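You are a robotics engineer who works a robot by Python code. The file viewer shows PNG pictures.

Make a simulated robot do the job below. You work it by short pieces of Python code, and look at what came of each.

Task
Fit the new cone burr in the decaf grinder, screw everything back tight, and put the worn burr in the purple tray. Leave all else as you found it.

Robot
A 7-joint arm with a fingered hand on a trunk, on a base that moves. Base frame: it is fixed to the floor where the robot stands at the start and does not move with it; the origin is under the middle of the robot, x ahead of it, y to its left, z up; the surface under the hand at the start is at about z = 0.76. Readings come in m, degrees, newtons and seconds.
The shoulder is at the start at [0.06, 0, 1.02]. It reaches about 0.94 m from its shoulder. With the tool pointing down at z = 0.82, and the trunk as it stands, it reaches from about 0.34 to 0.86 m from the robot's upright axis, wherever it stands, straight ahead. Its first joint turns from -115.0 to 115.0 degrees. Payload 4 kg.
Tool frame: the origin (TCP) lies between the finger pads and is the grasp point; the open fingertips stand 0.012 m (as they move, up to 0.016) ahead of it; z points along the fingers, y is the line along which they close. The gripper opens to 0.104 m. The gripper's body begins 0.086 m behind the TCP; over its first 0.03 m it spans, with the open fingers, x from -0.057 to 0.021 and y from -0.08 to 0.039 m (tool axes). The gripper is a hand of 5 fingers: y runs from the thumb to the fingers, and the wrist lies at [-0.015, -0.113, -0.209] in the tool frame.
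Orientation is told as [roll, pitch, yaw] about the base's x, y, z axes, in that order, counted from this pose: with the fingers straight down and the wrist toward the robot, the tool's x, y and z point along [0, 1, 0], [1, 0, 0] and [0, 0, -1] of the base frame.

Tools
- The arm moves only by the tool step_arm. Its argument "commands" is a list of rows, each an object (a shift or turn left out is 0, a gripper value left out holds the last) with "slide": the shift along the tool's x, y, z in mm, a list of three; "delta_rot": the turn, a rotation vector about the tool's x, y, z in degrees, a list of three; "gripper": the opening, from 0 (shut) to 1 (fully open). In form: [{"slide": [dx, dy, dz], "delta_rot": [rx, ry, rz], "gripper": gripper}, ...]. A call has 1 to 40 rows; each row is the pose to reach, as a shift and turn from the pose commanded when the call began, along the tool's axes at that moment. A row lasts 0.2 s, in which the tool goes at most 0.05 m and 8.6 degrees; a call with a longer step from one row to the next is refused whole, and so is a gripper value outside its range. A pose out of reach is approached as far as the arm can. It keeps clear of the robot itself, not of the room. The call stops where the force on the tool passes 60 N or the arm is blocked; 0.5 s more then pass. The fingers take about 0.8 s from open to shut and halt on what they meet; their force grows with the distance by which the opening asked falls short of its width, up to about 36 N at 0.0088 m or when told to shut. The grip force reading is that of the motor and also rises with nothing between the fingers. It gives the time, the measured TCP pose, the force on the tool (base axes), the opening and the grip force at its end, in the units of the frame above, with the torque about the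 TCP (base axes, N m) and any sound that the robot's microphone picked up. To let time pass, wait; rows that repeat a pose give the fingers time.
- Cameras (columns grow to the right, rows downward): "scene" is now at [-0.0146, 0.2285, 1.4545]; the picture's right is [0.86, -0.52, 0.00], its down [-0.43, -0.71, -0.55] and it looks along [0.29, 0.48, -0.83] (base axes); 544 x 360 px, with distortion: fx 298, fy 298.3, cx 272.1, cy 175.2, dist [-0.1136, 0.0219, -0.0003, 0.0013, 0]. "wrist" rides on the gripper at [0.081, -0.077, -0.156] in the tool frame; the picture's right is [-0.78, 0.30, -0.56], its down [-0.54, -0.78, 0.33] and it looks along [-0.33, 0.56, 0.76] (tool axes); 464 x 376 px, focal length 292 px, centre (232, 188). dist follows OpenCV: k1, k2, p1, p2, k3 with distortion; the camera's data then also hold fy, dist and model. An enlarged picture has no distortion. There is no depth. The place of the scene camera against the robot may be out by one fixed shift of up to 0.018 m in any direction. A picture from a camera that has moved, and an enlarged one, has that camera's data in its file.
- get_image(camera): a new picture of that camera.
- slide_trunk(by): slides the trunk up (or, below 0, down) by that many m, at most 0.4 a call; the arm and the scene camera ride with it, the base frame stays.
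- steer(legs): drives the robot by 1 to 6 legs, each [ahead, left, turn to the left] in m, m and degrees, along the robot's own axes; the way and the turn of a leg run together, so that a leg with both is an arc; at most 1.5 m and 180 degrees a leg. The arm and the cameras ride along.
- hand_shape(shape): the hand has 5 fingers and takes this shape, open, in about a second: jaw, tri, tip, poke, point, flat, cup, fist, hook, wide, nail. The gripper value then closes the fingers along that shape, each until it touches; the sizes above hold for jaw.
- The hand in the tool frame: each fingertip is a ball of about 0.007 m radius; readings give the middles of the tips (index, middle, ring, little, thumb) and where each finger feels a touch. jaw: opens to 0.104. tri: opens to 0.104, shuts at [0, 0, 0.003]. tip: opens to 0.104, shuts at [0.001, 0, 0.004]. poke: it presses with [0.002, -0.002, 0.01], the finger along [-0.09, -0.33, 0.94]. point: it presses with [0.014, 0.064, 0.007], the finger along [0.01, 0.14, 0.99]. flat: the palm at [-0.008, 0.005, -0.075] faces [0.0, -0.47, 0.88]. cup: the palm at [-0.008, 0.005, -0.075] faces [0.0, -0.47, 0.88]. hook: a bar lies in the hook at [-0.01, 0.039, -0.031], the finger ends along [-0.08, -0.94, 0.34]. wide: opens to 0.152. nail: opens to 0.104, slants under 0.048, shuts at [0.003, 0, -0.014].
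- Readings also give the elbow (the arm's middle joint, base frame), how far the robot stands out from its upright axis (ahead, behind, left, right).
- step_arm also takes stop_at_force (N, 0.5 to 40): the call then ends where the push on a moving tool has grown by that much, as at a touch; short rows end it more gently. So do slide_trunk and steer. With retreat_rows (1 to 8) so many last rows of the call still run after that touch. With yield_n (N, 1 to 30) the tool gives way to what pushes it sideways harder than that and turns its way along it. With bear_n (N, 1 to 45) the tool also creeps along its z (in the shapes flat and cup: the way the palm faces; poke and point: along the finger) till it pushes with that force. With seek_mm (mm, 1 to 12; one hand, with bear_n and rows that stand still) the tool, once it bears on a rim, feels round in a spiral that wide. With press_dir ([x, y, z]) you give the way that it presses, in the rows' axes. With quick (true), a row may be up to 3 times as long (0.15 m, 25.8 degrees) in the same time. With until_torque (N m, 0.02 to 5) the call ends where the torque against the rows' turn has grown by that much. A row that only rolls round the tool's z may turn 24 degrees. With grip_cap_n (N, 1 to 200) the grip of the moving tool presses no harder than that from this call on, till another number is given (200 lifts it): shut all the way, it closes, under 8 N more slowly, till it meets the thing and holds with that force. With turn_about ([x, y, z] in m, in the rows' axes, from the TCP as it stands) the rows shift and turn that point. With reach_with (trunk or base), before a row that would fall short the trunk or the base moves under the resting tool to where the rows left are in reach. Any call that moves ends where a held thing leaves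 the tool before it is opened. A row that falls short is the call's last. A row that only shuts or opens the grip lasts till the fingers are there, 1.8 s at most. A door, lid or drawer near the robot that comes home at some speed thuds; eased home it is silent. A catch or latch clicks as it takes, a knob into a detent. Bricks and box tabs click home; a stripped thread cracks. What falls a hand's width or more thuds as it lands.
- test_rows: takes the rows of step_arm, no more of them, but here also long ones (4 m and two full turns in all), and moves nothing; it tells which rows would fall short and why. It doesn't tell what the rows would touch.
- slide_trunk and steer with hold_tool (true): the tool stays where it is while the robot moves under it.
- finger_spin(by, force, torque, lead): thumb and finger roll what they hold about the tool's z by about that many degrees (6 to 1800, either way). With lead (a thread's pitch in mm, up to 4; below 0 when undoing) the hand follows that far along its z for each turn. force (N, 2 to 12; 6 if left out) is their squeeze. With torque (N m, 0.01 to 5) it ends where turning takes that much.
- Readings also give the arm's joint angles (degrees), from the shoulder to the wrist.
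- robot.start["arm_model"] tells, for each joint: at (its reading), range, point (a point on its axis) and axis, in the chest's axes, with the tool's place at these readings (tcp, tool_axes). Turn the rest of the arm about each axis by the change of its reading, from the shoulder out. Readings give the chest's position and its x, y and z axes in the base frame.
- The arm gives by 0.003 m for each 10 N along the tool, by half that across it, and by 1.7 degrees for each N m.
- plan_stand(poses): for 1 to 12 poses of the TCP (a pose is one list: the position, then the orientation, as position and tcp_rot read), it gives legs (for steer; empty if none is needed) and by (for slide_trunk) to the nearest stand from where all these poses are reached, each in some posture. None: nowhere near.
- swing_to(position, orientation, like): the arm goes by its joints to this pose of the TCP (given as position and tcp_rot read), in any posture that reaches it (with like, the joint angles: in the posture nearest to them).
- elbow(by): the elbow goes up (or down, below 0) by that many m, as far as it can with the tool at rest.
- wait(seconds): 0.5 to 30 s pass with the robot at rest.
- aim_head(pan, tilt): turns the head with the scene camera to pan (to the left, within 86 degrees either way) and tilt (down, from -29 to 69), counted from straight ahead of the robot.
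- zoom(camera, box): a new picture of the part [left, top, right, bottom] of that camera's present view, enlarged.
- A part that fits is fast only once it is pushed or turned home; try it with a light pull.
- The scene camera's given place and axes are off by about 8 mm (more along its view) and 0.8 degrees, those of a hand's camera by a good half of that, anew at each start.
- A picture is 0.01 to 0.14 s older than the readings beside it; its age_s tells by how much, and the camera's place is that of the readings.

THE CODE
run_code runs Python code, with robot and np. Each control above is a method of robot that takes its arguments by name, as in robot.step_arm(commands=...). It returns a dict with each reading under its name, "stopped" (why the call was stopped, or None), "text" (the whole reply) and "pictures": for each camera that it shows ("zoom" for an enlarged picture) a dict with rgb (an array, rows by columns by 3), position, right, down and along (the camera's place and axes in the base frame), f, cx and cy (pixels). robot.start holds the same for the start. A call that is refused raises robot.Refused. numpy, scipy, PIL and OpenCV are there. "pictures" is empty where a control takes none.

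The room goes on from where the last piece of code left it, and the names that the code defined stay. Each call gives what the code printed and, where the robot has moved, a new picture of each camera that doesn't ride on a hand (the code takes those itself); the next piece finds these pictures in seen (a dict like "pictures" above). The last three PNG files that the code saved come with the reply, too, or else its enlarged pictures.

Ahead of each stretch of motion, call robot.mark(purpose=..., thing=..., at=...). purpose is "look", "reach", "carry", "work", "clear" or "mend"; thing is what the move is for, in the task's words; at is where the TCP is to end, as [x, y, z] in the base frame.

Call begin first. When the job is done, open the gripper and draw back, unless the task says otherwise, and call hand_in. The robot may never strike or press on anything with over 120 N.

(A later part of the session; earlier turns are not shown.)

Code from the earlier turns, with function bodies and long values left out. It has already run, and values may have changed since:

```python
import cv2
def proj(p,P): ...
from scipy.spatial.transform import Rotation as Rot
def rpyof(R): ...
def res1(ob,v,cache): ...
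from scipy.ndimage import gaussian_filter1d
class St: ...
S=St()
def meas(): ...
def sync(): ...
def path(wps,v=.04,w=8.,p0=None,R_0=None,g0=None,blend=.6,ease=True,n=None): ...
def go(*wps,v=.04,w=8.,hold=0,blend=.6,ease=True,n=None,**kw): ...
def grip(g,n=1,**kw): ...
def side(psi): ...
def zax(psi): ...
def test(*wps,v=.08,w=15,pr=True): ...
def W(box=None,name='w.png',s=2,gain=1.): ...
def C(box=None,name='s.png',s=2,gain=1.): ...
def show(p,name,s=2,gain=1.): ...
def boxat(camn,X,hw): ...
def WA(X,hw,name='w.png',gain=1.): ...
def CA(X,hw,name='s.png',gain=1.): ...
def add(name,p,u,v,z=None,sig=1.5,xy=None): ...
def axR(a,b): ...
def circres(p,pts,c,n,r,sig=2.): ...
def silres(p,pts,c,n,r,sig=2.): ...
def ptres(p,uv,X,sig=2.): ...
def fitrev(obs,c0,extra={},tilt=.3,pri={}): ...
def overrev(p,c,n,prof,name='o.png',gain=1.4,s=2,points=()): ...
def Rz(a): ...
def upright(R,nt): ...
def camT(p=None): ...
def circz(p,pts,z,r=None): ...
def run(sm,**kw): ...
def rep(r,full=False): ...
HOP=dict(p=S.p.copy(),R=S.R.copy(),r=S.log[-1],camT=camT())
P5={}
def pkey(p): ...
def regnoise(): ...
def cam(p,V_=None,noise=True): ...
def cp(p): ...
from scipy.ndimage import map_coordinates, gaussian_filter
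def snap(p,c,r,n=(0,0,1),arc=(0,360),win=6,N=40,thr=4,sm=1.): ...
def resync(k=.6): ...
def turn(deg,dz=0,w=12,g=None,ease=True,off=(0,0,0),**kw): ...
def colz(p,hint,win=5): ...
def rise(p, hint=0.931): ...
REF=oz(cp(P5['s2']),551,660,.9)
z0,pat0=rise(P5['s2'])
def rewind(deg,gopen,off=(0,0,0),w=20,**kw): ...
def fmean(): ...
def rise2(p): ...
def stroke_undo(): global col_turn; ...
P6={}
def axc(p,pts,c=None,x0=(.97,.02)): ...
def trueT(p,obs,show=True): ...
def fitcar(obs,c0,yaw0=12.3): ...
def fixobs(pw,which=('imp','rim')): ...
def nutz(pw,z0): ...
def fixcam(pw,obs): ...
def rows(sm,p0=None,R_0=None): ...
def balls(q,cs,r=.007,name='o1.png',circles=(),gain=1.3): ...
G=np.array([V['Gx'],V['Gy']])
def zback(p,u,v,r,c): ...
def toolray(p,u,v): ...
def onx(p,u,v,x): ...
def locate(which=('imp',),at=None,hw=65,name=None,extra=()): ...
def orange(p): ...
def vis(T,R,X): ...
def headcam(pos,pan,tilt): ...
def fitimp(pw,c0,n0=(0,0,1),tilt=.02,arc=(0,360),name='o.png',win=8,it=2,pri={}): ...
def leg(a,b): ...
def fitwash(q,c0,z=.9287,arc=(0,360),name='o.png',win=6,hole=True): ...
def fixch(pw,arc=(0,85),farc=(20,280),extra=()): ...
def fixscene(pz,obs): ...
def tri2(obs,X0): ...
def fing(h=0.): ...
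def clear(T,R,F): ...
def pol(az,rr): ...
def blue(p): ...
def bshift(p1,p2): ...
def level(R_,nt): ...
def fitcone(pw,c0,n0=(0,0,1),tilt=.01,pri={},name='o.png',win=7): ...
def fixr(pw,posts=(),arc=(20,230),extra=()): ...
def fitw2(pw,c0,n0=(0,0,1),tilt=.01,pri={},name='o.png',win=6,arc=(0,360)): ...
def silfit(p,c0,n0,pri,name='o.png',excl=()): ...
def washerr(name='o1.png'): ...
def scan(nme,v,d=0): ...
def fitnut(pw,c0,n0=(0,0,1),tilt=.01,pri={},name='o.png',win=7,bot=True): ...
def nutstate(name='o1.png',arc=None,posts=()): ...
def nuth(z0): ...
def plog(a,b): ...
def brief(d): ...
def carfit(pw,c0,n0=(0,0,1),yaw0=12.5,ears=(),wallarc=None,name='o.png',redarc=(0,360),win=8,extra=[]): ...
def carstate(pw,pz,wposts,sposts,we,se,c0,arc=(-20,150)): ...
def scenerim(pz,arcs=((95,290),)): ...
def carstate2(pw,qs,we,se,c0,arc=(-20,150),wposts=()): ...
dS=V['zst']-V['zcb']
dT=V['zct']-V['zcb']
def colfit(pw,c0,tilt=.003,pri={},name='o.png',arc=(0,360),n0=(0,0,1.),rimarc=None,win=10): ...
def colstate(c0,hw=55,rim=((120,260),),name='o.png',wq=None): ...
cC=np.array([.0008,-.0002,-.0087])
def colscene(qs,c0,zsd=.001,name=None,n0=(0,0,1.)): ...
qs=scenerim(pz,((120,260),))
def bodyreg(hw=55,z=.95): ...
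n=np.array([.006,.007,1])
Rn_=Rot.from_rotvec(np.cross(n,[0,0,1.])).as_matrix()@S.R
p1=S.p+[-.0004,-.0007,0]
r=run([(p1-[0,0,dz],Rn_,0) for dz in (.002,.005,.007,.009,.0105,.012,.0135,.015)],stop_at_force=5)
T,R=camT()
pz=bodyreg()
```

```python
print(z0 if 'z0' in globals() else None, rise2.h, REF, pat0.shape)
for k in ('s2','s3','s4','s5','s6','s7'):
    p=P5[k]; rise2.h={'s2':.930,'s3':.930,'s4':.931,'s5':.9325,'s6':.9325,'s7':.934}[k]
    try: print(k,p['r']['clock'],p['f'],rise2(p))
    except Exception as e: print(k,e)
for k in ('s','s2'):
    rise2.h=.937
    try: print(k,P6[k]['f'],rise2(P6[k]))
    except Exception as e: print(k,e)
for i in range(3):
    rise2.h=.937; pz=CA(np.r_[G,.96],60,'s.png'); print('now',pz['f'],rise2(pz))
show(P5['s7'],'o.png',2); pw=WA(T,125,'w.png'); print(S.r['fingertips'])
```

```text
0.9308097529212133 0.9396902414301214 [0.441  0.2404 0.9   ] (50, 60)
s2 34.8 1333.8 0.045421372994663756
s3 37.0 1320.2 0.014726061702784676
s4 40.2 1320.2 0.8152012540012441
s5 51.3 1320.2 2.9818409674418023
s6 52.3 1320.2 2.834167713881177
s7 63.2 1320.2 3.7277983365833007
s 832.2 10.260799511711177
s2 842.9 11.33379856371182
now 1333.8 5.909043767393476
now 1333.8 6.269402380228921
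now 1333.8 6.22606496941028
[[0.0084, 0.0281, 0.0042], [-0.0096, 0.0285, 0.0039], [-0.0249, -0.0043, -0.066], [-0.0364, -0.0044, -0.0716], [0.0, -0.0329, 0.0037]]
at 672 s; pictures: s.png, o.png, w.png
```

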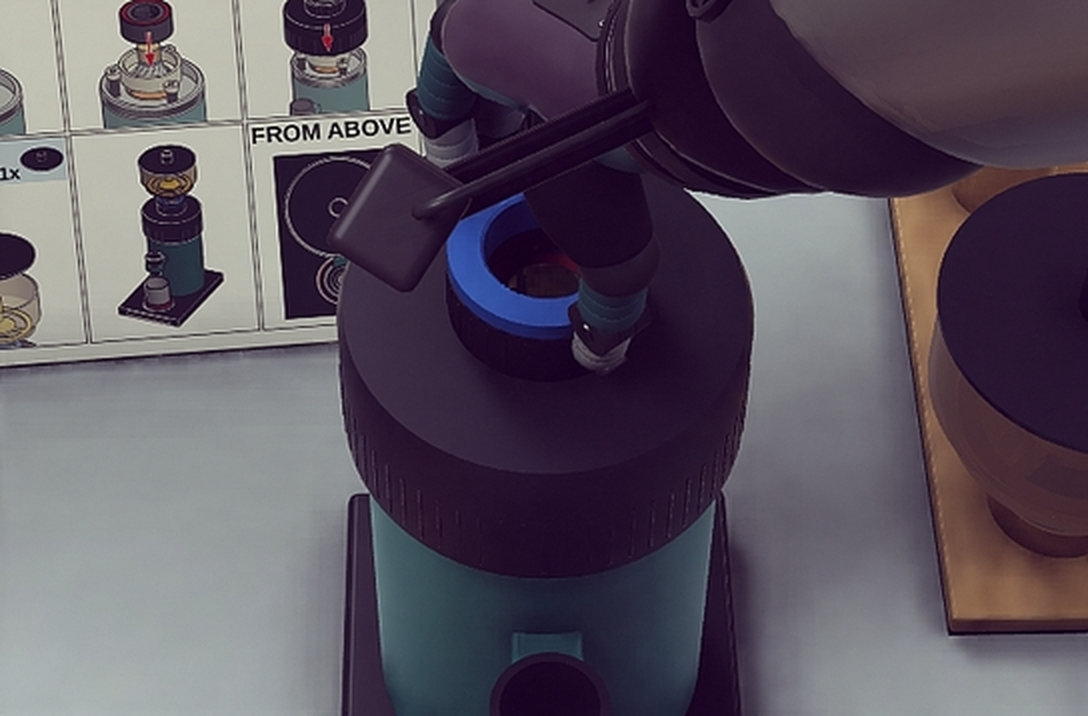

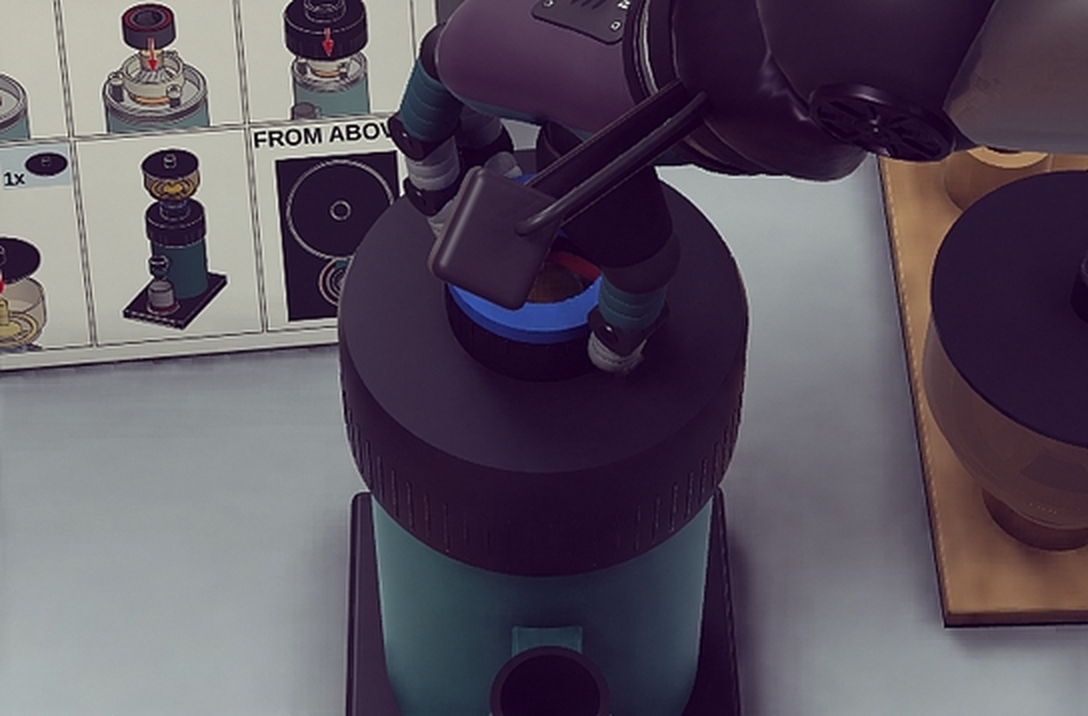

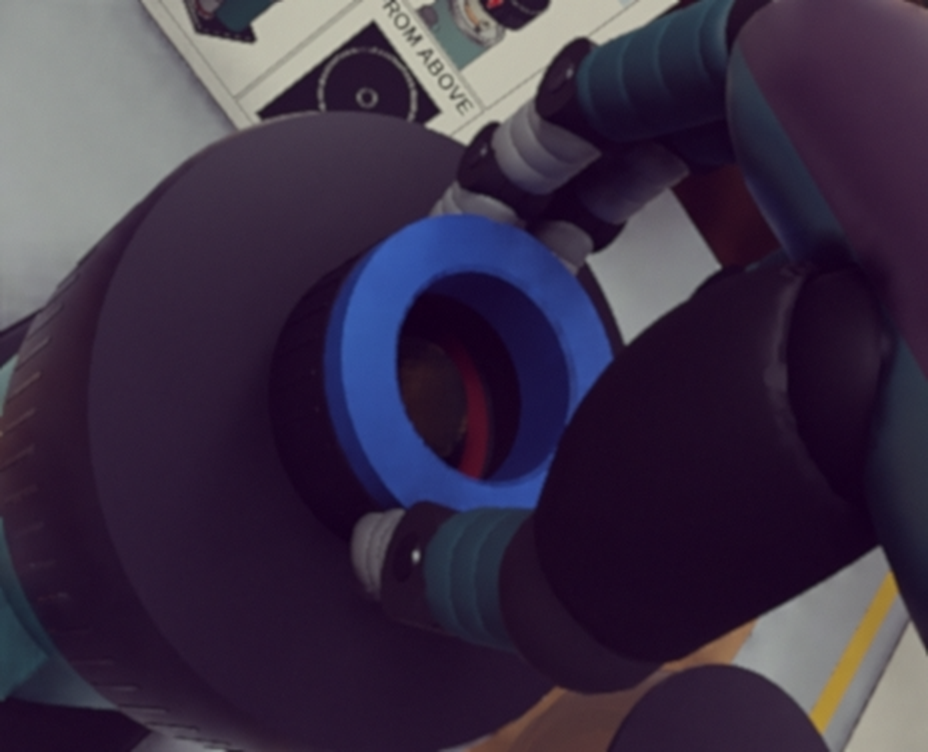

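```python
def tturn(deg,w=15):
    n=int(np.ceil(abs(deg)/w)); rw=[dict(delta_rot=[0,0,float(-deg*k/n)]) for k in range(1,n+1)]
    print(deg,robot.test_rows(commands=rw)['text'].split('fingertips')[0][:500])
for d_ in (-190,-220,-250): tturn(d_)
print(S.r['joint angles'],S.r['elbow'])
print([(j.get('at'),j.get('range')) for j in (robot.start['arm_model']['joints'] if 'joints' in robot.start['arm_model'] else [])] if isinstance(robot.start['arm_model'],dict) else [(j.get('at'),j.get('range')) for j in robot.start['arm_model']])
for l in S.log:
    if 30<l['clock']<86: print(l['clock'],l['tcp_rot'][2],l['joint angles'],l['elbow'])
```

```text
-190 every row is in reach

-220 would fall short: row 15 (row 15: joint 6, 7 at its end (1 is at the shoulder); short by 0.001 m and 10.0 degrees; another posture of the arm reaches the last pose; with reach_with the robot looks for a place from which the rows are in reach)

-250 would fall short: row 15, 16, 17 (row 15: joint 6, 7 at its end (1 is at the shoulder); short by 0.001 m and 10.0 degrees; another posture of the arm reaches the last pose; with reach_with the robot looks for a place from which the rows are in reach)

[-10.0, 32.3, 17.3, 110.1, 26.4, 3.1, -43.8] [0.2506, 0.0343, 1.4898]
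[]
30.2 -60.2 [-34.4, 40.3, 11.6, 85.0, 134.1, -72.9, -54.5] [0.2441, 0.1262, 1.4551]
33.0 -124.7 [-25.4, 60.3, 21.0, 58.4, 153.8, -100.6, -9.3] [0.335, 0.1299, 1.3623]
34.8 -124.7 [-25.4, 60.4, 20.9, 58.2, 153.8, -100.7, -9.4] [0.3348, 0.1306, 1.3621]
37.0 -101.5 [-26.7, 56.6, 22.6, 66.7, 141.9, -93.9, -24.1] [0.3216, 0.1317, 1.3815]
40.2 54.9 [23.7, 54.0, 61.9, 105.6, 109.9, -22.1, -161.6] [0.3175, -0.1158, 1.3949]
45.5 145.1 [10.7, 74.5, 69.1, 66.6, 150.0, -82.9, 79.1] [0.3927, -0.0619, 1.282]
47.1 145.2 [10.8, 74.6, 69.1, 66.7, 149.9, -82.8, 78.9] [0.3927, -0.0619, 1.282]
51.3 50.0 [25.7, 57.6, 66.9, 107.0, 95.2, -27.6, -145.7] [0.3257, -0.13, 1.3759]
52.3 50.0 [25.7, 57.7, 66.9, 106.9, 95.1, -27.6, -145.7] [0.3257, -0.13, 1.3759]
57.6 145.0 [11.7, 77.1, 73.8, 66.5, 145.5, -84.8, 81.5] [0.3955, -0.0696, 1.2676]
59.0 145.0 [11.8, 77.2, 73.8, 66.5, 145.7, -84.7, 81.4] [0.3936, -0.0702, 1.2668]
63.2 50.1 [26.2, 58.4, 68.2, 107.0, 94.4, -29.1, -145.5] [0.3294, -0.1305, 1.3721]
68.4 145.1 [11.9, 77.2, 74.6, 66.7, 145.2, -85.0, 81.9] [0.396, -0.0705, 1.2678]
69.8 145.2 [11.8, 77.2, 74.5, 66.5, 145.2, -85.2, 81.9] [0.396, -0.0705, 1.2678]
74.0 50.2 [25.7, 56.8, 66.8, 106.9, 96.8, -27.5, -146.7] [0.324, -0.1274, 1.3818]
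79.3 145.1 [12.0, 78.0, 75.7, 66.5, 143.8, -85.6, 82.5] [0.3957, -0.0696, 1.2643]
80.7 144.8 [12.1, 78.0, 75.7, 66.7, 143.9, -85.3, 82.7] [0.3958, -0.0742, 1.2667]
84.8 50.1 [26.0, 57.1, 67.9, 106.7, 97.2, -28.6, -147.3] [0.322, -0.1262, 1.3816]
at 672 s; pictures: scene
```

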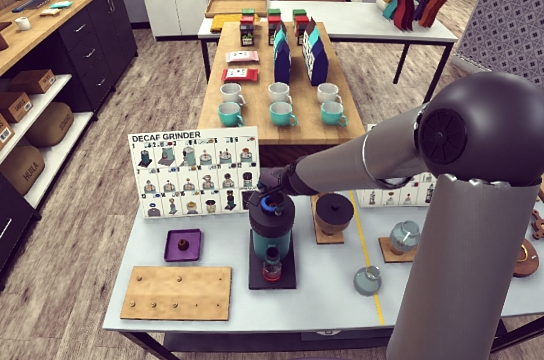

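```python
robot.mark(purpose='work',thing='collar (screw on)',at=[.509,.2542,1.0])
r=rep(robot.elbow(by=-.1)); print(r['elbow'])
tturn(-250)
T,R=camT(); print(T,rpyof(R),S.p)
```

```text
clock 674.8 | posit [0.5106, 0.2555, 1.0075] | tcp_r [-0.3, -0.5, 40.3] | force [-1.5, 2.1, -3.0] | momen [0.05, -0.03, 0.07] | openi 0.0348 | gripp 36.0 | joint [-73.7, 56.3, -68.4, 110.2, 105.8, 50.9, -87.9]
    touch: [[0.0064, 0.0269, 0.0039], [-0.0076, 0.0264, 0.0049], -, -, [0.0003, -0.0293, 0.003]]
    stops so far: 1
[0.1482, 0.2841, 1.3865]
-250 would fall short: row 15, 16, 17 (row 15: joint 6, 7 at its end (1 is at the shoulder); short by 0.001 m and 10.0 degrees; another posture of the arm reaches the last pose; with reach_with the robot looks for a place from which the rows are in reach)

[0.5095 0.2554 1.0069] [-0.2245 -0.4387 40.2147] [0.511  0.2547 1.0088]
at 675 s; pictures: scene
```

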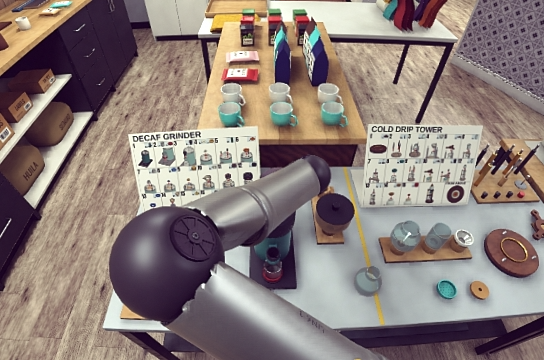

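```python
print(S.r['text'])
tturn(-180); tturn(120); tturn(170)
S.p[2]=1.0075
r=turn(-180,dz=-.001,w=12,off=np.array([-.001,-.0005,0]),bear_n=5,until_torque=.5); print(S.turned,r['stopped'],S.p,r['elbow'])
T,R=camT(); print(T,rpyof(R))
pw=W(None,'w.png')
```

```text
clock: 674.8
position: [0.5106, 0.2555, 1.0075]
tcp_rot: [-0.3, -0.5, 40.3]
force: [-1.5, 2.1, -3.0]
moment: [0.05, -0.03, 0.07]
opening: 0.0348
gripper_force: 36.0
shape: tri
fingertips: [[0.0078, 0.0284, 0.0035], [-0.0083, 0.0281, 0.0051], [-0.0249, -0.0043, -0.066], [-0.0364, -0.0044, -0.0716], [0.0, -0.0329, 0.0037]]
touch: [[0.0064, 0.0269, 0.0039], [-0.0076, 0.0264, 0.0049], -, -, [0.0003, -0.0293, 0.003]]
joint angles: [-73.7, 56.3, -68.4, 110.2, 105.8, 50.9, -87.9]
elbow: [0.1482, 0.2841, 1.3865]
trunk travel left (down, up): [-0.771, 0.219]
robot x, y, heading: [0.0076, 0.0034, 0.7]
stands out: [0.565, 0.276, 0.364, 0.276]
chest position: [0.0071, 0.0043, 1.1912]
chest axes: [[1.0, 0.0072, -0.001], [-0.0072, 1.0, -0.0025], [0.0009, 0.0025, 1.0]]
head pan, tilt: [10.1, 48.0]
stops so far: 1
-180 every row is in reach

120 every row is in reach

170 every row is in reach

clock 678.6 | posit [0.5079, 0.2542, 1.0069] | tcp_r [0.5, -0.6, -139.7] | force [-3.7, 0.2, 3.9] | momen [-0.05, 0.03, 0.05] | openi 0.0342 | gripp 35.3 | joint [-60.2, 82.4, -80.7, 56.2, 55.4, 116.6, 140.6]
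    touch: [[0.0076, 0.0265, 0.0033], [-0.0064, 0.0261, 0.0046], -, -, [0.0002, -0.0311, 0.0027]]
    joints allow a turn about the tool's z of: [30.0, -360.0]
    stops so far: 1
-180 None [0.51   0.2542 1.0073] [0.2354, 0.3021, 1.2373]
[0.5083 0.2535 1.0077] [   0.4881   -0.4405 -139.7914]
at 679 s; pictures: scene, w.png
```

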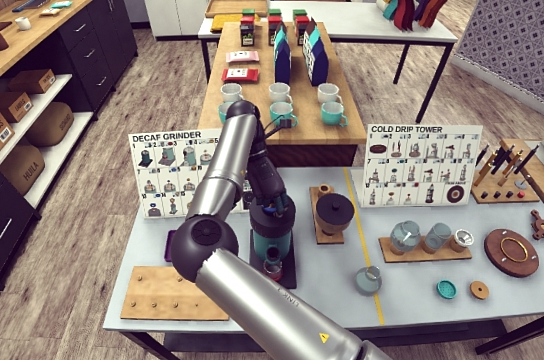

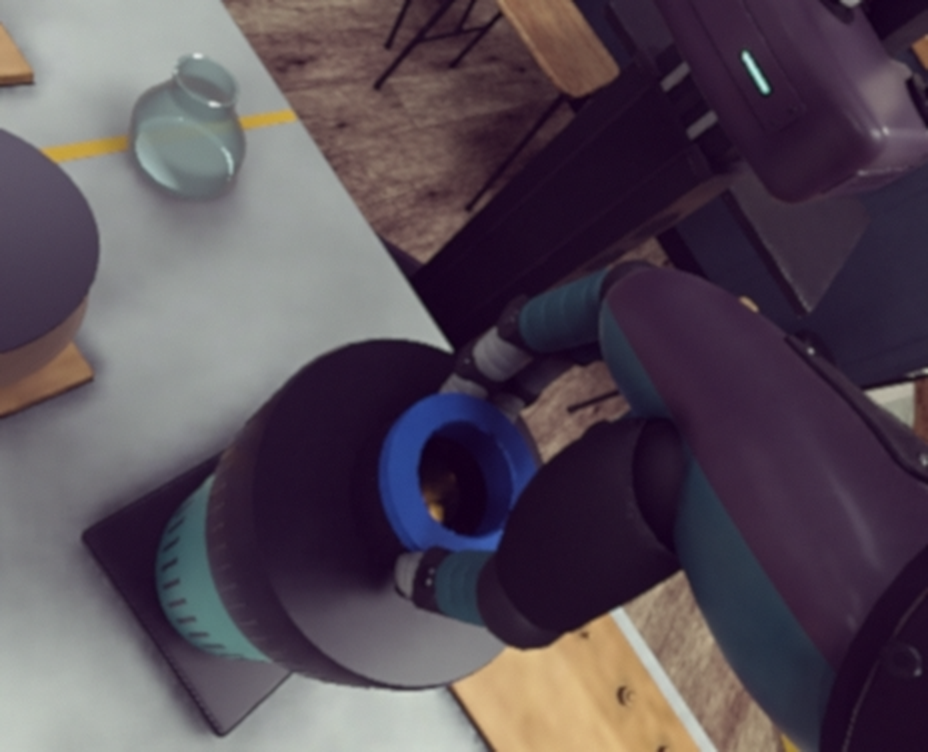

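```python
tturn(300)
S.p[2]=1.0068
r=rewind(300,.72,off=np.array([-.0006,0,-.0005])); print(r['elbow'])
T,R=camT(); print(T,rpyof(R),S.p)
rise2.h=.936; pz=CA(np.r_[G,.96],60,'s.png')
try: print('rise',rise2(pz))
except Exception as e: print(e)
pw=WA(T,125,None); c,n,T,R=colfit(pw,np.r_[G,1.0135],arc=(0,360),tilt=.02)
```

```text
300 every row is in reach

clock 685.1 | posit [0.5087, 0.2545, 1.0051] | tcp_r [-0.1, 0.1, 160.2] | force [-0.1, -0.2, 0.1] | momen [0.01, 0.02, 0.0] | openi 0.0739 | gripp 0.1 | joint [3.5, 67.8, 54.7, 63.1, -19.1, 88.8, -119.3]
    joints allow a turn about the tool's z of: [330.0, -70.0]
    stops so far: 1
[0.3868, -0.0109, 1.3248]
[0.5085 0.2525 1.0053] [ -0.1316   0.1744 160.0648] [0.5094 0.2542 1.0063]
rise 5.110400381459792
c [0.5083 0.2518 1.0149] sd [0.2648 0.4672 0.7826] n [ 0.0474 -0.0214  0.9986] tilt 2.98 sd [0.7692 0.9894] {'ri': 0.0182} rms 2.16
c [0.5081 0.2519 1.014 ] sd [0.2685 0.4716 0.9017] n [ 0.0365 -0.0433  0.9984] tilt 3.25 sd [1.0317 0.9685] {'ri': 0.019} rms 0.83
in tool [ 0.7  0.1 -8.8] [ 0.026  -0.0521 -0.9983]
at 685 s; pictures: scene, s.png, o.png
```

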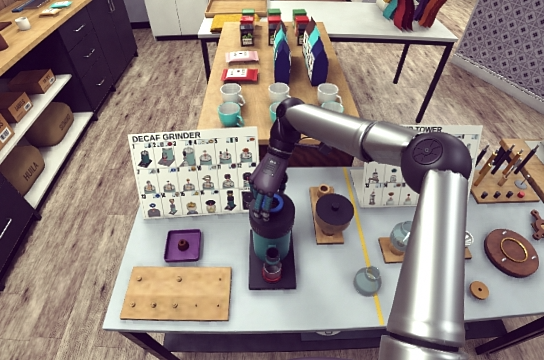

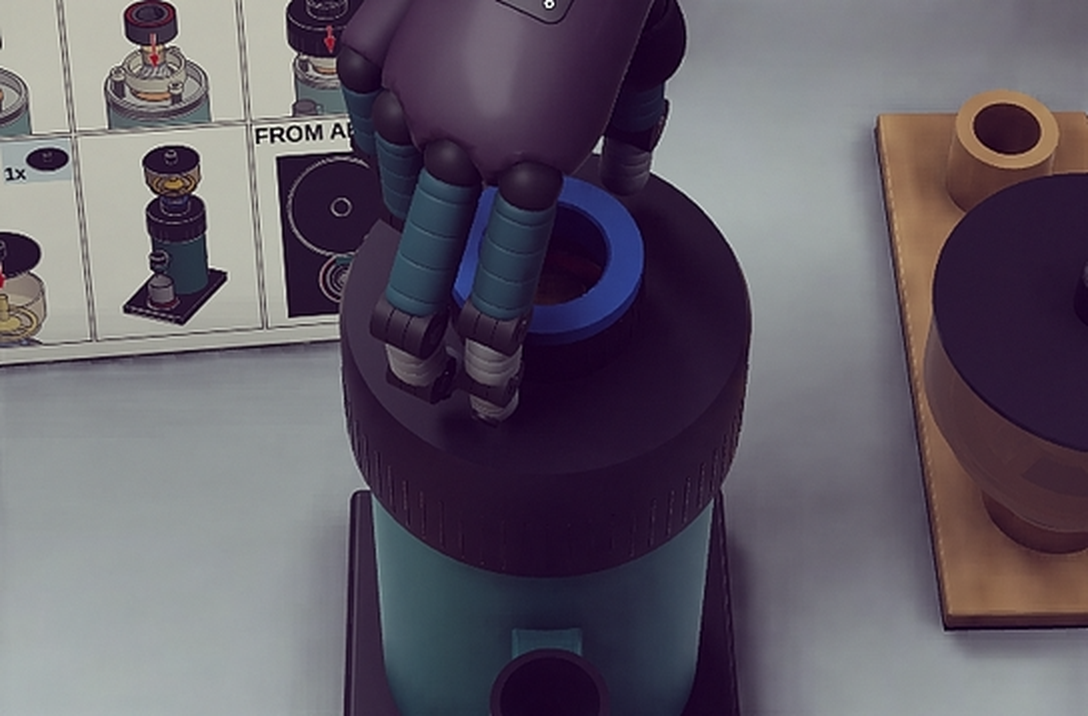

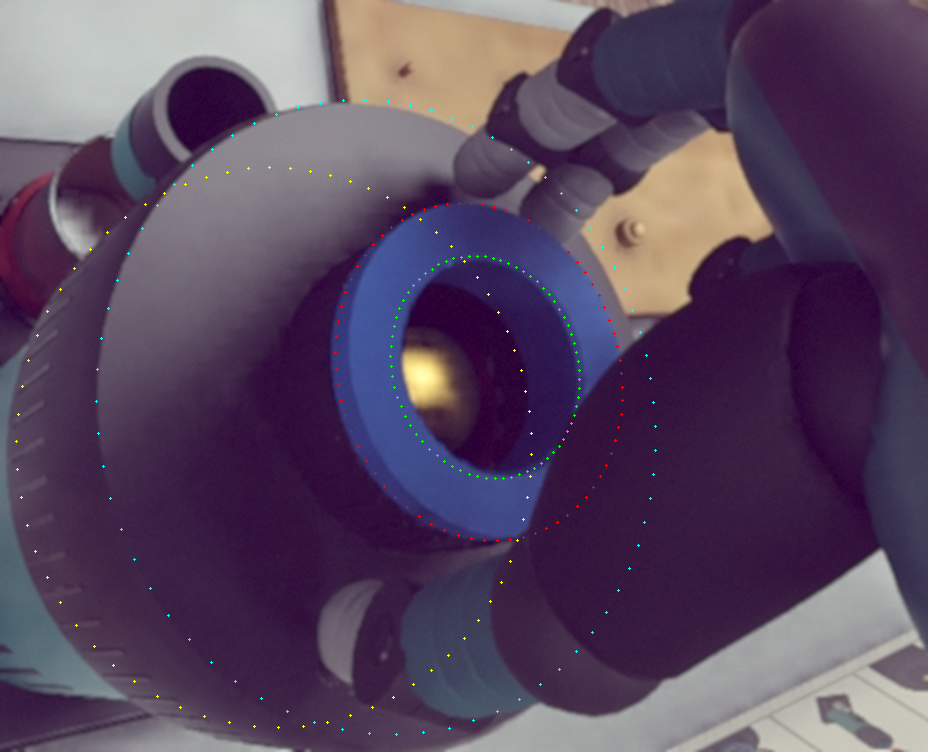

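```python
for i in range(3):
    grip(0)
    r=turn(-270,dz=-.0015,w=16,until_torque=.45); print(S.turned,r['stopped'],S.p)
    if r['stopped']: break
    r=rewind(270,.72)
    rise2.h-=.0015; pz=CA(np.r_[G,.96],60,'s.png')
    try: print('rise',rise2(pz))
    except Exception as e: print(e)
```

```text
clock 686.9 | posit [0.509, 0.254, 1.0048] | tcp_r [0.1, 0.2, 160.1] | force [2.0, -2.0, 0.7] | momen [-0.01, -0.08, 0.06] | openi 0.0416 | gripp 35.8 | joint [3.4, 67.8, 54.5, 63.0, -19.2, 88.8, -119.1]
    mean force: [0.24, -0.31, 0.04]
    touch: [[0.0066, 0.0277, 0.0037], [-0.0086, 0.0282, 0.0038], -, -, [0.0003, -0.028, 0.0032]]
    joints allow a turn about the tool's z of: [330.0, -70.0]
    stops so far: 1
clock 691.4 | posit [0.5093, 0.2541, 1.004] | tcp_r [0.8, 0.3, -110.1] | force [5.1, 3.5, 0.6] | momen [-0.06, 0.01, 0.09] | openi 0.0405 | gripp 36.1 | joint [-69.2, 77.9, -75.3, 65.9, 39.9, 98.0, 116.7]
    touch: [[0.008, 0.0265, 0.0039], [-0.0085, 0.027, 0.0033], -, -, [0.0002, -0.0294, 0.0028]]
    joints allow a turn about the tool's z of: [60.0, -340.0]
    stops so far: 1
-270 None [0.5094 0.2542 1.0048]
clock 696.8 | posit [0.5085, 0.2546, 1.0034] | tcp_r [-0.2, 0.1, 160.0] | force [0.0, -0.1, 0.5] | momen [-0.01, 0.0, -0.02] | openi 0.076 | gripp 0.1 | joint [2.8, 66.8, 52.3, 63.5, -17.0, 88.0, -120.3]
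    joints allow a turn about the tool's z of: [330.0, -70.0]
    stops so far: 1
rise 3.4816241317240415
clock 698.4 | posit [0.5079, 0.2535, 1.0037] | tcp_r [0.1, 0.2, 159.9] | force [-1.0, -0.3, -0.1] | momen [0.02, -0.01, 0.03] | openi 0.0498 | gripp 35.8 | joint [2.7, 66.8, 52.3, 63.5, -17.0, 88.0, -120.1]
    mean force: [-0.28, -0.08, -0.06]
    touch: [[0.0075, 0.0262, 0.0051], [-0.0079, 0.0269, 0.0033], -, -, [0.0004, -0.0299, 0.0034]]
    joints allow a turn about the tool's z of: [330.0, -70.0]
    stops so far: 1
clock 703.0 | posit [0.5085, 0.253, 1.0027] | tcp_r [0.5, -0.3, -110.2] | force [5.4, -0.4, 1.0] | momen [0.04, -0.05, 0.01] | openi 0.0396 | gripp 36.2 | joint [-69.7, 80.7, -78.9, 65.7, 43.4, 99.9, 115.2]
    touch: [[0.008, 0.026, 0.0042], [-0.0069, 0.0262, 0.0039], -, -, [0.0008, -0.03, 0.0035]]
    joints allow a turn about the tool's z of: [60.0, -340.0]
    stops so far: 1
-270 None [0.5094 0.2542 1.0033]
clock 708.4 | posit [0.5093, 0.2528, 1.002] | tcp_r [0.0, 0.0, 160.2] | force [-0.2, 0.6, -0.8] | momen [0.0, 0.02, -0.01] | openi 0.0753 | gripp 0.0 | joint [1.5, 66.0, 48.6, 63.2, -14.3, 87.4, -122.5]
    joints allow a turn about the tool's z of: [330.0, -70.0]
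    stops so far: 1
rise 1.9928718138027879
clock 710.0 | posit [0.5087, 0.2525, 1.0003] | tcp_r [0.1, -0.1, 159.9] | force [-0.5, -0.7, -0.6] | momen [0.0, -0.02, -0.01] | openi 0.0487 | gripp 35.8 | joint [1.4, 66.1, 48.5, 63.2, -14.3, 87.4, -122.3]
    mean force: [-0.63, 0.25, 0.05]
    touch: [[0.0075, 0.0268, 0.005], [-0.0085, 0.0278, 0.0042], -, -, [-0.0006, -0.0277, 0.0029]]
    joints allow a turn about the tool's z of: [330.0, -70.0]
    stops so far: 1
clock 714.6 | posit [0.5104, 0.254, 1.0006] | tcp_r [0.5, -0.1, -110.0] | force [5.5, 0.1, -0.3] | momen [-0.03, 0.04, 0.01] | openi 0.0391 | gripp 36.1 | joint [-69.7, 81.4, -79.9, 65.6, 44.3, 100.1, 114.6]
    touch: [[0.0092, 0.0258, 0.0038], [-0.0057, 0.0281, 0.0046], -, -, [-0.0014, -0.0292, 0.0034]]
    joints allow a turn about the tool's z of: [60.0, -340.0]
    stops so far: 1
-270 None [0.5094 0.2542 1.0018]
clock 720.1 | posit [0.5083, 0.2528, 1.0004] | tcp_r [-0.1, 0.1, 160.3] | force [-0.2, -0.1, 0.0] | momen [0.02, 0.01, -0.03] | openi 0.0749 | gripp 0.1 | joint [0.3, 64.9, 45.9, 63.2, -11.8, 87.1, -123.9]
    joints allow a turn about the tool's z of: [330.0, -70.0]
    stops so far: 1
rise 0.539288267331087
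at 720 s; pictures: scene, s.png
```

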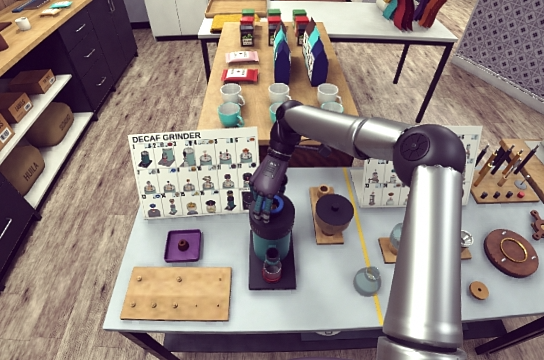

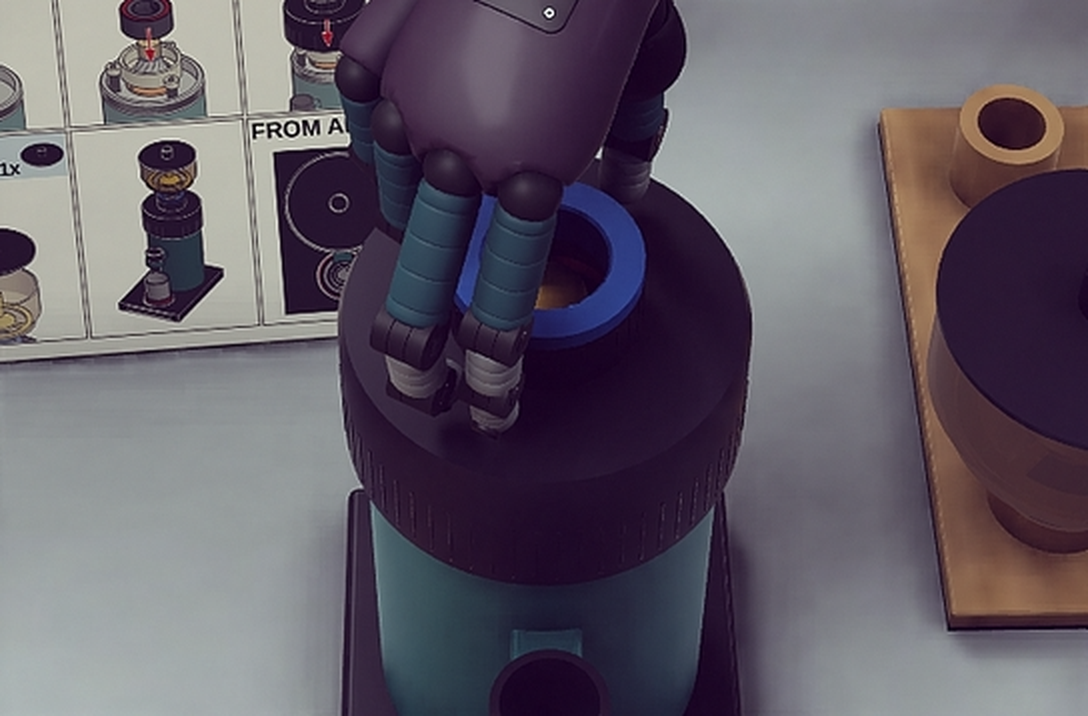

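```python
robot.mark(purpose='work',thing='collar (tighten)',at=[.509,.2542,1.0])
grip(0)
r=turn(-170,dz=-.0008,w=6,ease=False,until_torque=.55); print(S.turned,r['stopped'],S.p); print(r['fingertips'])
pz=CA(np.r_[G,.96],60,'s.png')
try: print('rise',rise2(pz))
except Exception as e: print(e)
T,R=camT(); PWc=[WA(T,150,'w.png')]
```

```text
clock 721.7 | posit [0.5082, 0.2529, 1.0001] | tcp_r [0.0, 0.0, 160.2] | force [0.1, -0.8, 0.7] | momen [-0.01, -0.01, -0.02] | openi 0.0491 | gripp 35.8 | joint [0.2, 64.9, 45.8, 63.2, -11.8, 87.1, -123.8]
    mean force: [-0.08, -0.14, -0.11]
    touch: [[0.0079, 0.0259, 0.0042], [-0.0073, 0.0271, 0.0043], -, -, [0.0002, -0.0293, 0.0039]]
    joints allow a turn about the tool's z of: [330.0, -70.0]
    stops so far: 1
clock 726.6 | posit [0.5081, 0.2564, 0.9991] | tcp_r [0.0, 0.0, 59.7] | force [0.8, 2.1, 0.1] | momen [-0.04, 0.07, 0.57] | openi 0.0393 | gripp 36.9 | joint [6.6, 39.7, 33.9, 105.9, 18.7, 11.8, -61.3]
    touch: [[0.0081, 0.0262, 0.0044], [-0.0085, 0.0286, 0.0052], -, -, [-0.0024, -0.029, 0.0034]]
    joints allow a turn about the tool's z of: [230.0, -170.0]
    stops so far: 1
    stopped in row 18: the torque grew by the amount asked; the commanded pose is now the measured one
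-100.299400498434 stopped in row 18: the torque grew by the amount asked; the commanded pose is now the measured one [0.5094 0.2542 1.0013]
[[0.0092, 0.0309, 0.0032], [-0.0077, 0.0314, 0.0041], [-0.0253, -0.0048, -0.066], [-0.037, -0.006, -0.0714], [-0.0019, -0.033, 0.0038]]
rise -0.18905950559019136
at 727 s; pictures: scene, s.png, w.png
```

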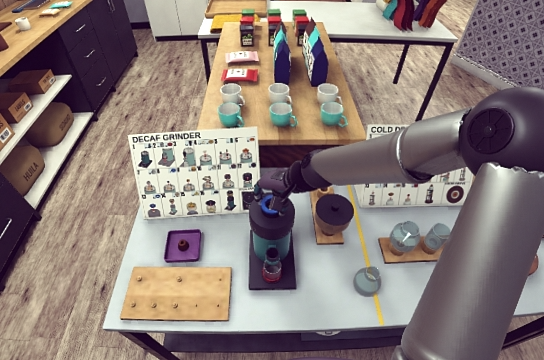

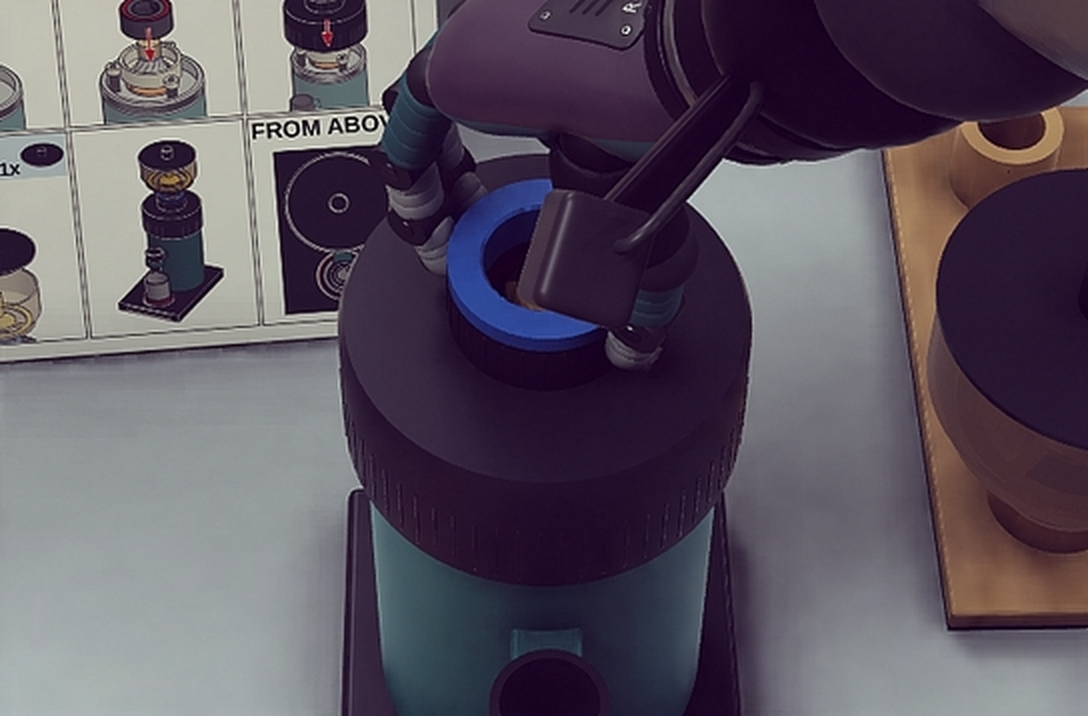

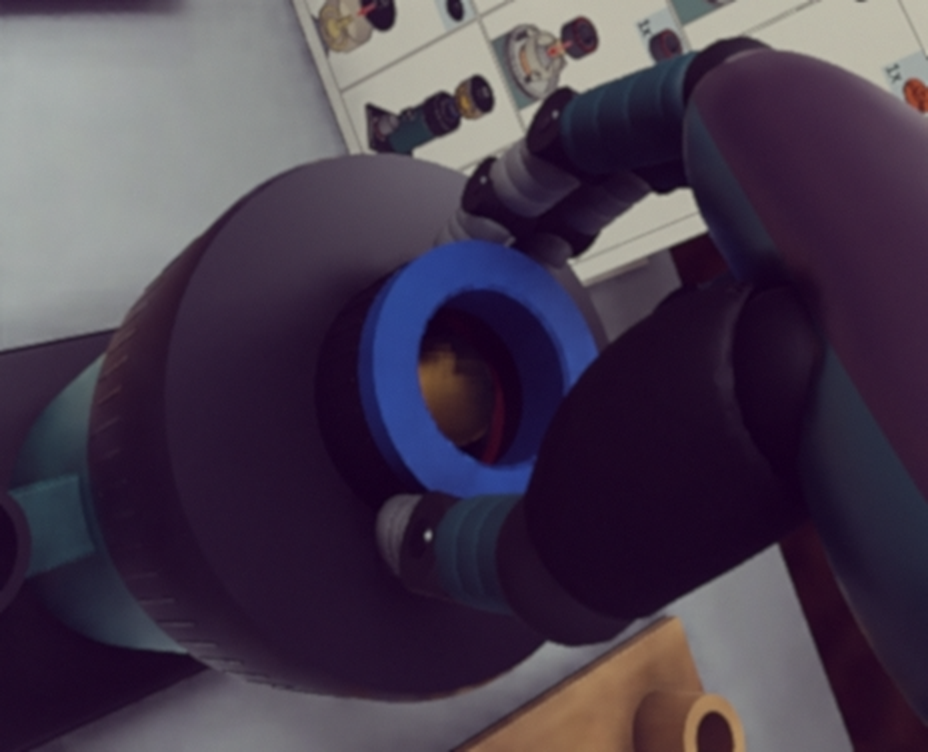

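```python
pa=CA([.45,.243,.93],22,'o.png',gain=1.6)
r=turn(-15,w=1.5,ease=False,until_torque=.4); print(S.turned,r['stopped'],S.p); print(r['fingertips'])
pb=CA([.45,.243,.93],22,'s.png',gain=1.6)
def knurl(p):
    a=np.radians(np.arange(150,230,.1)); g=cv2.cvtColor(p['rgb'],cv2.COLOR_RGB2GRAY).astype(float); out=0
    for z in np.arange(.936,.95,.001):
        uv=proj(cp(p),np.c_[G[0]+.0622*np.cos(a),G[1]+.0622*np.sin(a),0*a+z]); out=out+map_coordinates(g,[uv[:,1],uv[:,0]],order=1,mode='nearest')
    out=out-gaussian_filter1d(out,30); fr=np.arange(30,130); F_=np.array([np.sum(out*np.hanning(len(a))*np.exp(-1j*k*a)) for k in fr]); k=np.abs(F_).argmax(); return fr[k],np.degrees(-np.angle(F_[k]))/fr[k],F_
for p in (pa,pb): print(knurl(p)[:2])
```

```text
clock 728.0 | posit [0.5077, 0.2569, 0.999] | tcp_r [0.0, -0.1, 57.0] | force [-0.3, 1.9, 0.3] | momen [0.01, -0.01, 0.83] | openi 0.0389 | gripp 36.5 | joint [5.3, 39.0, 32.8, 106.8, 19.5, 10.0, -59.2]
    touch: [[0.0081, 0.0261, 0.0039], [-0.0067, 0.0278, 0.0043], -, -, [-0.0032, -0.0291, 0.0024]]
    joints allow a turn about the tool's z of: [220.0, -180.0]
    stops so far: 1
    stopped in row 4: the torque grew by the amount asked; the commanded pose is now the measured one
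-2.7001608505440022 stopped in row 4: the torque grew by the amount asked; the commanded pose is now the measured one [0.5094 0.2542 1.0013]
[[0.0087, 0.0287, 0.0037], [-0.0066, 0.0316, 0.0037], [-0.0253, -0.0048, -0.066], [-0.037, -0.006, -0.0714], [-0.0025, -0.0321, 0.0033]]
(np.int64(124), np.float64(-0.5496575062370282))
(np.int64(117), np.float64(-1.4859375572476805))
at 728 s; pictures: scene, o.png, s.png
```

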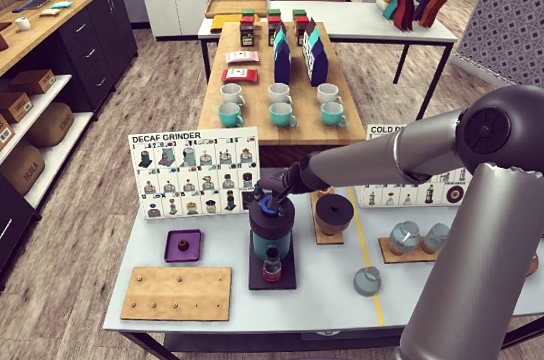

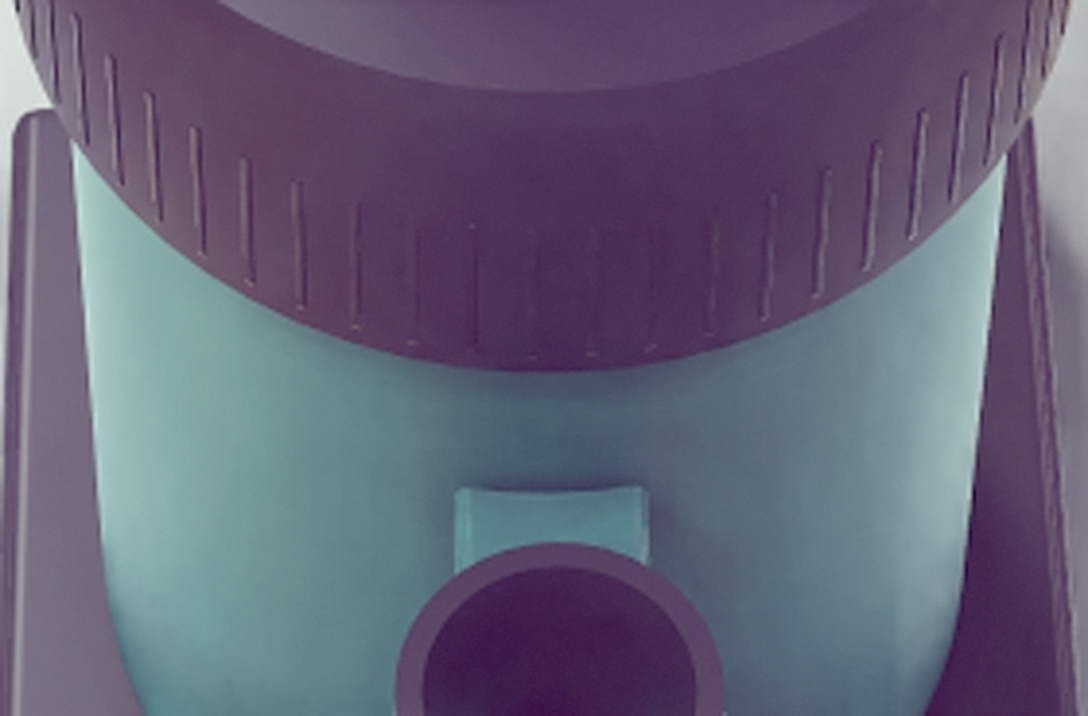

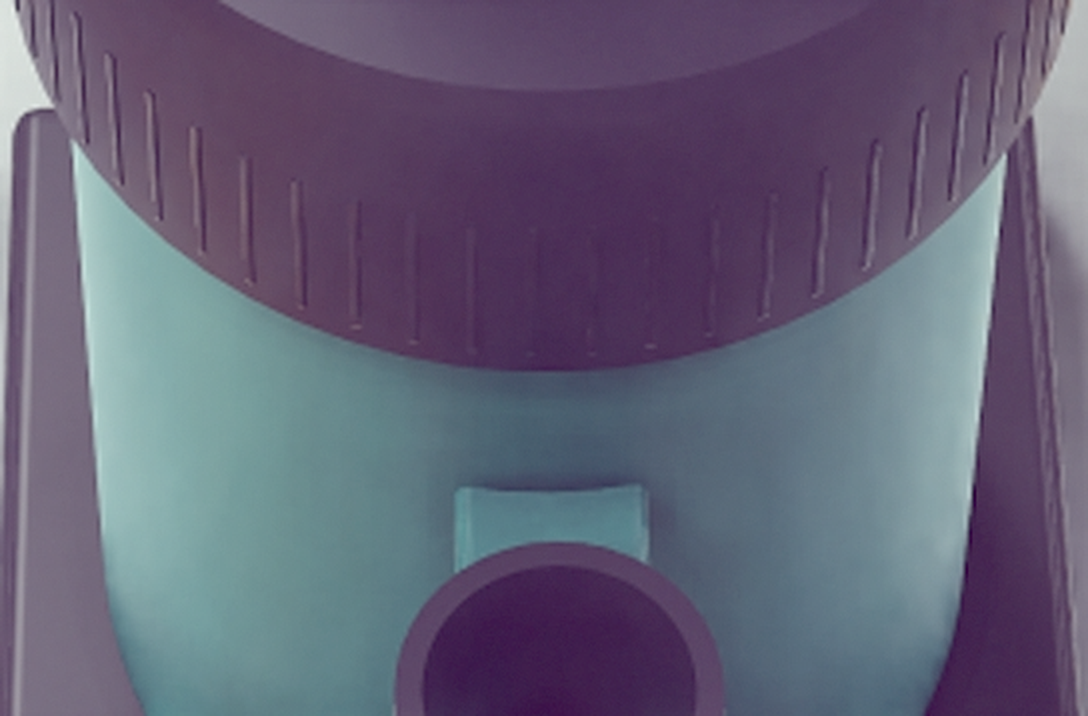

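```python
plog(0,31)
print('HOP',brief(HOP))
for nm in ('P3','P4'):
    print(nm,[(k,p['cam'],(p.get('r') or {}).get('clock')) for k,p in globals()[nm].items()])
pz=CA([.614,.0786,.85],36,'s.png',gain=1.3)
ch=np.array([.614,.0786,.893]); n=np.array([0,0,1.])
for w in (10,3):
    ch,n,_=fitrev([('c',pz,snap(pz,ch,.0588,n=n,win=w,N=48),0,.0588)],ch,tilt=.02,pri={'z':(.893,.001)})
overrev(pz,ch,n,[(0,.0588),(-.103,.026)],name='o.png')
```

```text
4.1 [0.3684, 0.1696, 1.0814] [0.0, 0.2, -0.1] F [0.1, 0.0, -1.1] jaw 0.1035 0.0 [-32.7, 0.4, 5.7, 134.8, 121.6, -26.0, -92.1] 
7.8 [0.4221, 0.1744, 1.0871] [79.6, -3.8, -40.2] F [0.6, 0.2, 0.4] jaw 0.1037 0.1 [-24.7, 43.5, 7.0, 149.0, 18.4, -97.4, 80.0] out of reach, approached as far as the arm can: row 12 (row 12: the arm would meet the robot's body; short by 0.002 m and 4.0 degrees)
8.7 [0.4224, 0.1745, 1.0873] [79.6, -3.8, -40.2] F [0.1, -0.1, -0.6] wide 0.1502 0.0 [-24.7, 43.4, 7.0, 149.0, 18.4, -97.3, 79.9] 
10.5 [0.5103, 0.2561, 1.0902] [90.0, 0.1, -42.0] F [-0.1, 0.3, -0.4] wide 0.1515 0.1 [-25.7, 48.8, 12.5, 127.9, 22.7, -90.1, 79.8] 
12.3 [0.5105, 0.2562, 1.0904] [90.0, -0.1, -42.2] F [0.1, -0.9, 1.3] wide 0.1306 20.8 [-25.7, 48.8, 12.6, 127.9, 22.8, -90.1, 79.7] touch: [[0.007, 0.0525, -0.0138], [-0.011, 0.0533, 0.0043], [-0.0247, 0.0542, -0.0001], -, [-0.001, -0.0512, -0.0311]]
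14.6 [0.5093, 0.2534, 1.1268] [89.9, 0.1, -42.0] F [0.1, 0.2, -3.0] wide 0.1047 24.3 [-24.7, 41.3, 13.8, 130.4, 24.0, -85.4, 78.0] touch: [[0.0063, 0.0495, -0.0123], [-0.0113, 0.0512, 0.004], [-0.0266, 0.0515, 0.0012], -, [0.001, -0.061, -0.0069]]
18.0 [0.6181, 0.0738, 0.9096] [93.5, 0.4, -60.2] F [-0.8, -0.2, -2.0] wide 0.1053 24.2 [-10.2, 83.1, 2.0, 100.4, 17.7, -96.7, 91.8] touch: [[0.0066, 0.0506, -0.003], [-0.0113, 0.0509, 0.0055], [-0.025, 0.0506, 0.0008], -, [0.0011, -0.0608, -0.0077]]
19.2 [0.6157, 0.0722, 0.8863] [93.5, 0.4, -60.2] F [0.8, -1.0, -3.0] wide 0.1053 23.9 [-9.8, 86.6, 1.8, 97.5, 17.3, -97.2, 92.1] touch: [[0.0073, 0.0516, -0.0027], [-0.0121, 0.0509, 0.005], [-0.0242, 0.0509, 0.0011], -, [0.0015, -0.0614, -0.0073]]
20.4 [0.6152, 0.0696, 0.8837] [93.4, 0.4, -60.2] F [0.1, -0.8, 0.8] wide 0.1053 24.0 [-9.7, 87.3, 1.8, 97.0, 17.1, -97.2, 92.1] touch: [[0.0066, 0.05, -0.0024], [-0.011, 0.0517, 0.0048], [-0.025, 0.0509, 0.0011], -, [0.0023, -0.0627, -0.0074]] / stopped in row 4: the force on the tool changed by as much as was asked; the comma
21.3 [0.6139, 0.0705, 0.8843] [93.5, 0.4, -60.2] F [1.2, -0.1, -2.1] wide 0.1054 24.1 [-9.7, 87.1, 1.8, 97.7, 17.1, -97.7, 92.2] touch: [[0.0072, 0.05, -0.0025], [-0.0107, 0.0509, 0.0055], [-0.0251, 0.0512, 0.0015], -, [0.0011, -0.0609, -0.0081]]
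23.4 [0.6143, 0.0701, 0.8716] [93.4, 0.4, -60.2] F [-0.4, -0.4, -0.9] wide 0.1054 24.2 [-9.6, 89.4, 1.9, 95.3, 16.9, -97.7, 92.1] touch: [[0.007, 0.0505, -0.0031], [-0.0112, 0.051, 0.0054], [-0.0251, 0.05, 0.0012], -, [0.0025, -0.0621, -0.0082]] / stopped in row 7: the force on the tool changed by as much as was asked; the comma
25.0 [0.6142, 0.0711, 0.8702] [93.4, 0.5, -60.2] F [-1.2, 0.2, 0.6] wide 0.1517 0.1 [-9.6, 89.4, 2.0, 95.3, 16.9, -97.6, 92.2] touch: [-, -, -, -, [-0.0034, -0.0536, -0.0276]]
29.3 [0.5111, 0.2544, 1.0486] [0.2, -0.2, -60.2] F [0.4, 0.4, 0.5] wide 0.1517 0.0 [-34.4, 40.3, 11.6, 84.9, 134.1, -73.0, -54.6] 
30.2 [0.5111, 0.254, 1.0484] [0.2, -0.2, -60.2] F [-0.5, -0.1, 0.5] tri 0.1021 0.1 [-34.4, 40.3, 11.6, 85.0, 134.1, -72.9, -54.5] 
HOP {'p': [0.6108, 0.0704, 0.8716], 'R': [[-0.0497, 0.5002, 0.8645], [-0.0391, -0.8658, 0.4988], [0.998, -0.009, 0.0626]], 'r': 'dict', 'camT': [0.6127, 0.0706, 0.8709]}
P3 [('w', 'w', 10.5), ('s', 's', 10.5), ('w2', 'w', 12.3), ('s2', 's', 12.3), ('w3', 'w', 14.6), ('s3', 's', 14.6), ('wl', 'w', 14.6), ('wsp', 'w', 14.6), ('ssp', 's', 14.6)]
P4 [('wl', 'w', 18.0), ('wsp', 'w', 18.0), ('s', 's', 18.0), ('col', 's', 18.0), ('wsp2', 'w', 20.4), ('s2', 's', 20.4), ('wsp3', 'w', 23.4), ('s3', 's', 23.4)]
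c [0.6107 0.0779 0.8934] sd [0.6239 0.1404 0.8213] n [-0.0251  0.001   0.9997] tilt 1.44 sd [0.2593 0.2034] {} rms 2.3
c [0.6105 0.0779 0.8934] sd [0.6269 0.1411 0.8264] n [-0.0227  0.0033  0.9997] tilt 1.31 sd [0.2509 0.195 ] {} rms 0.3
at 728 s; pictures: s.png, o.png
```

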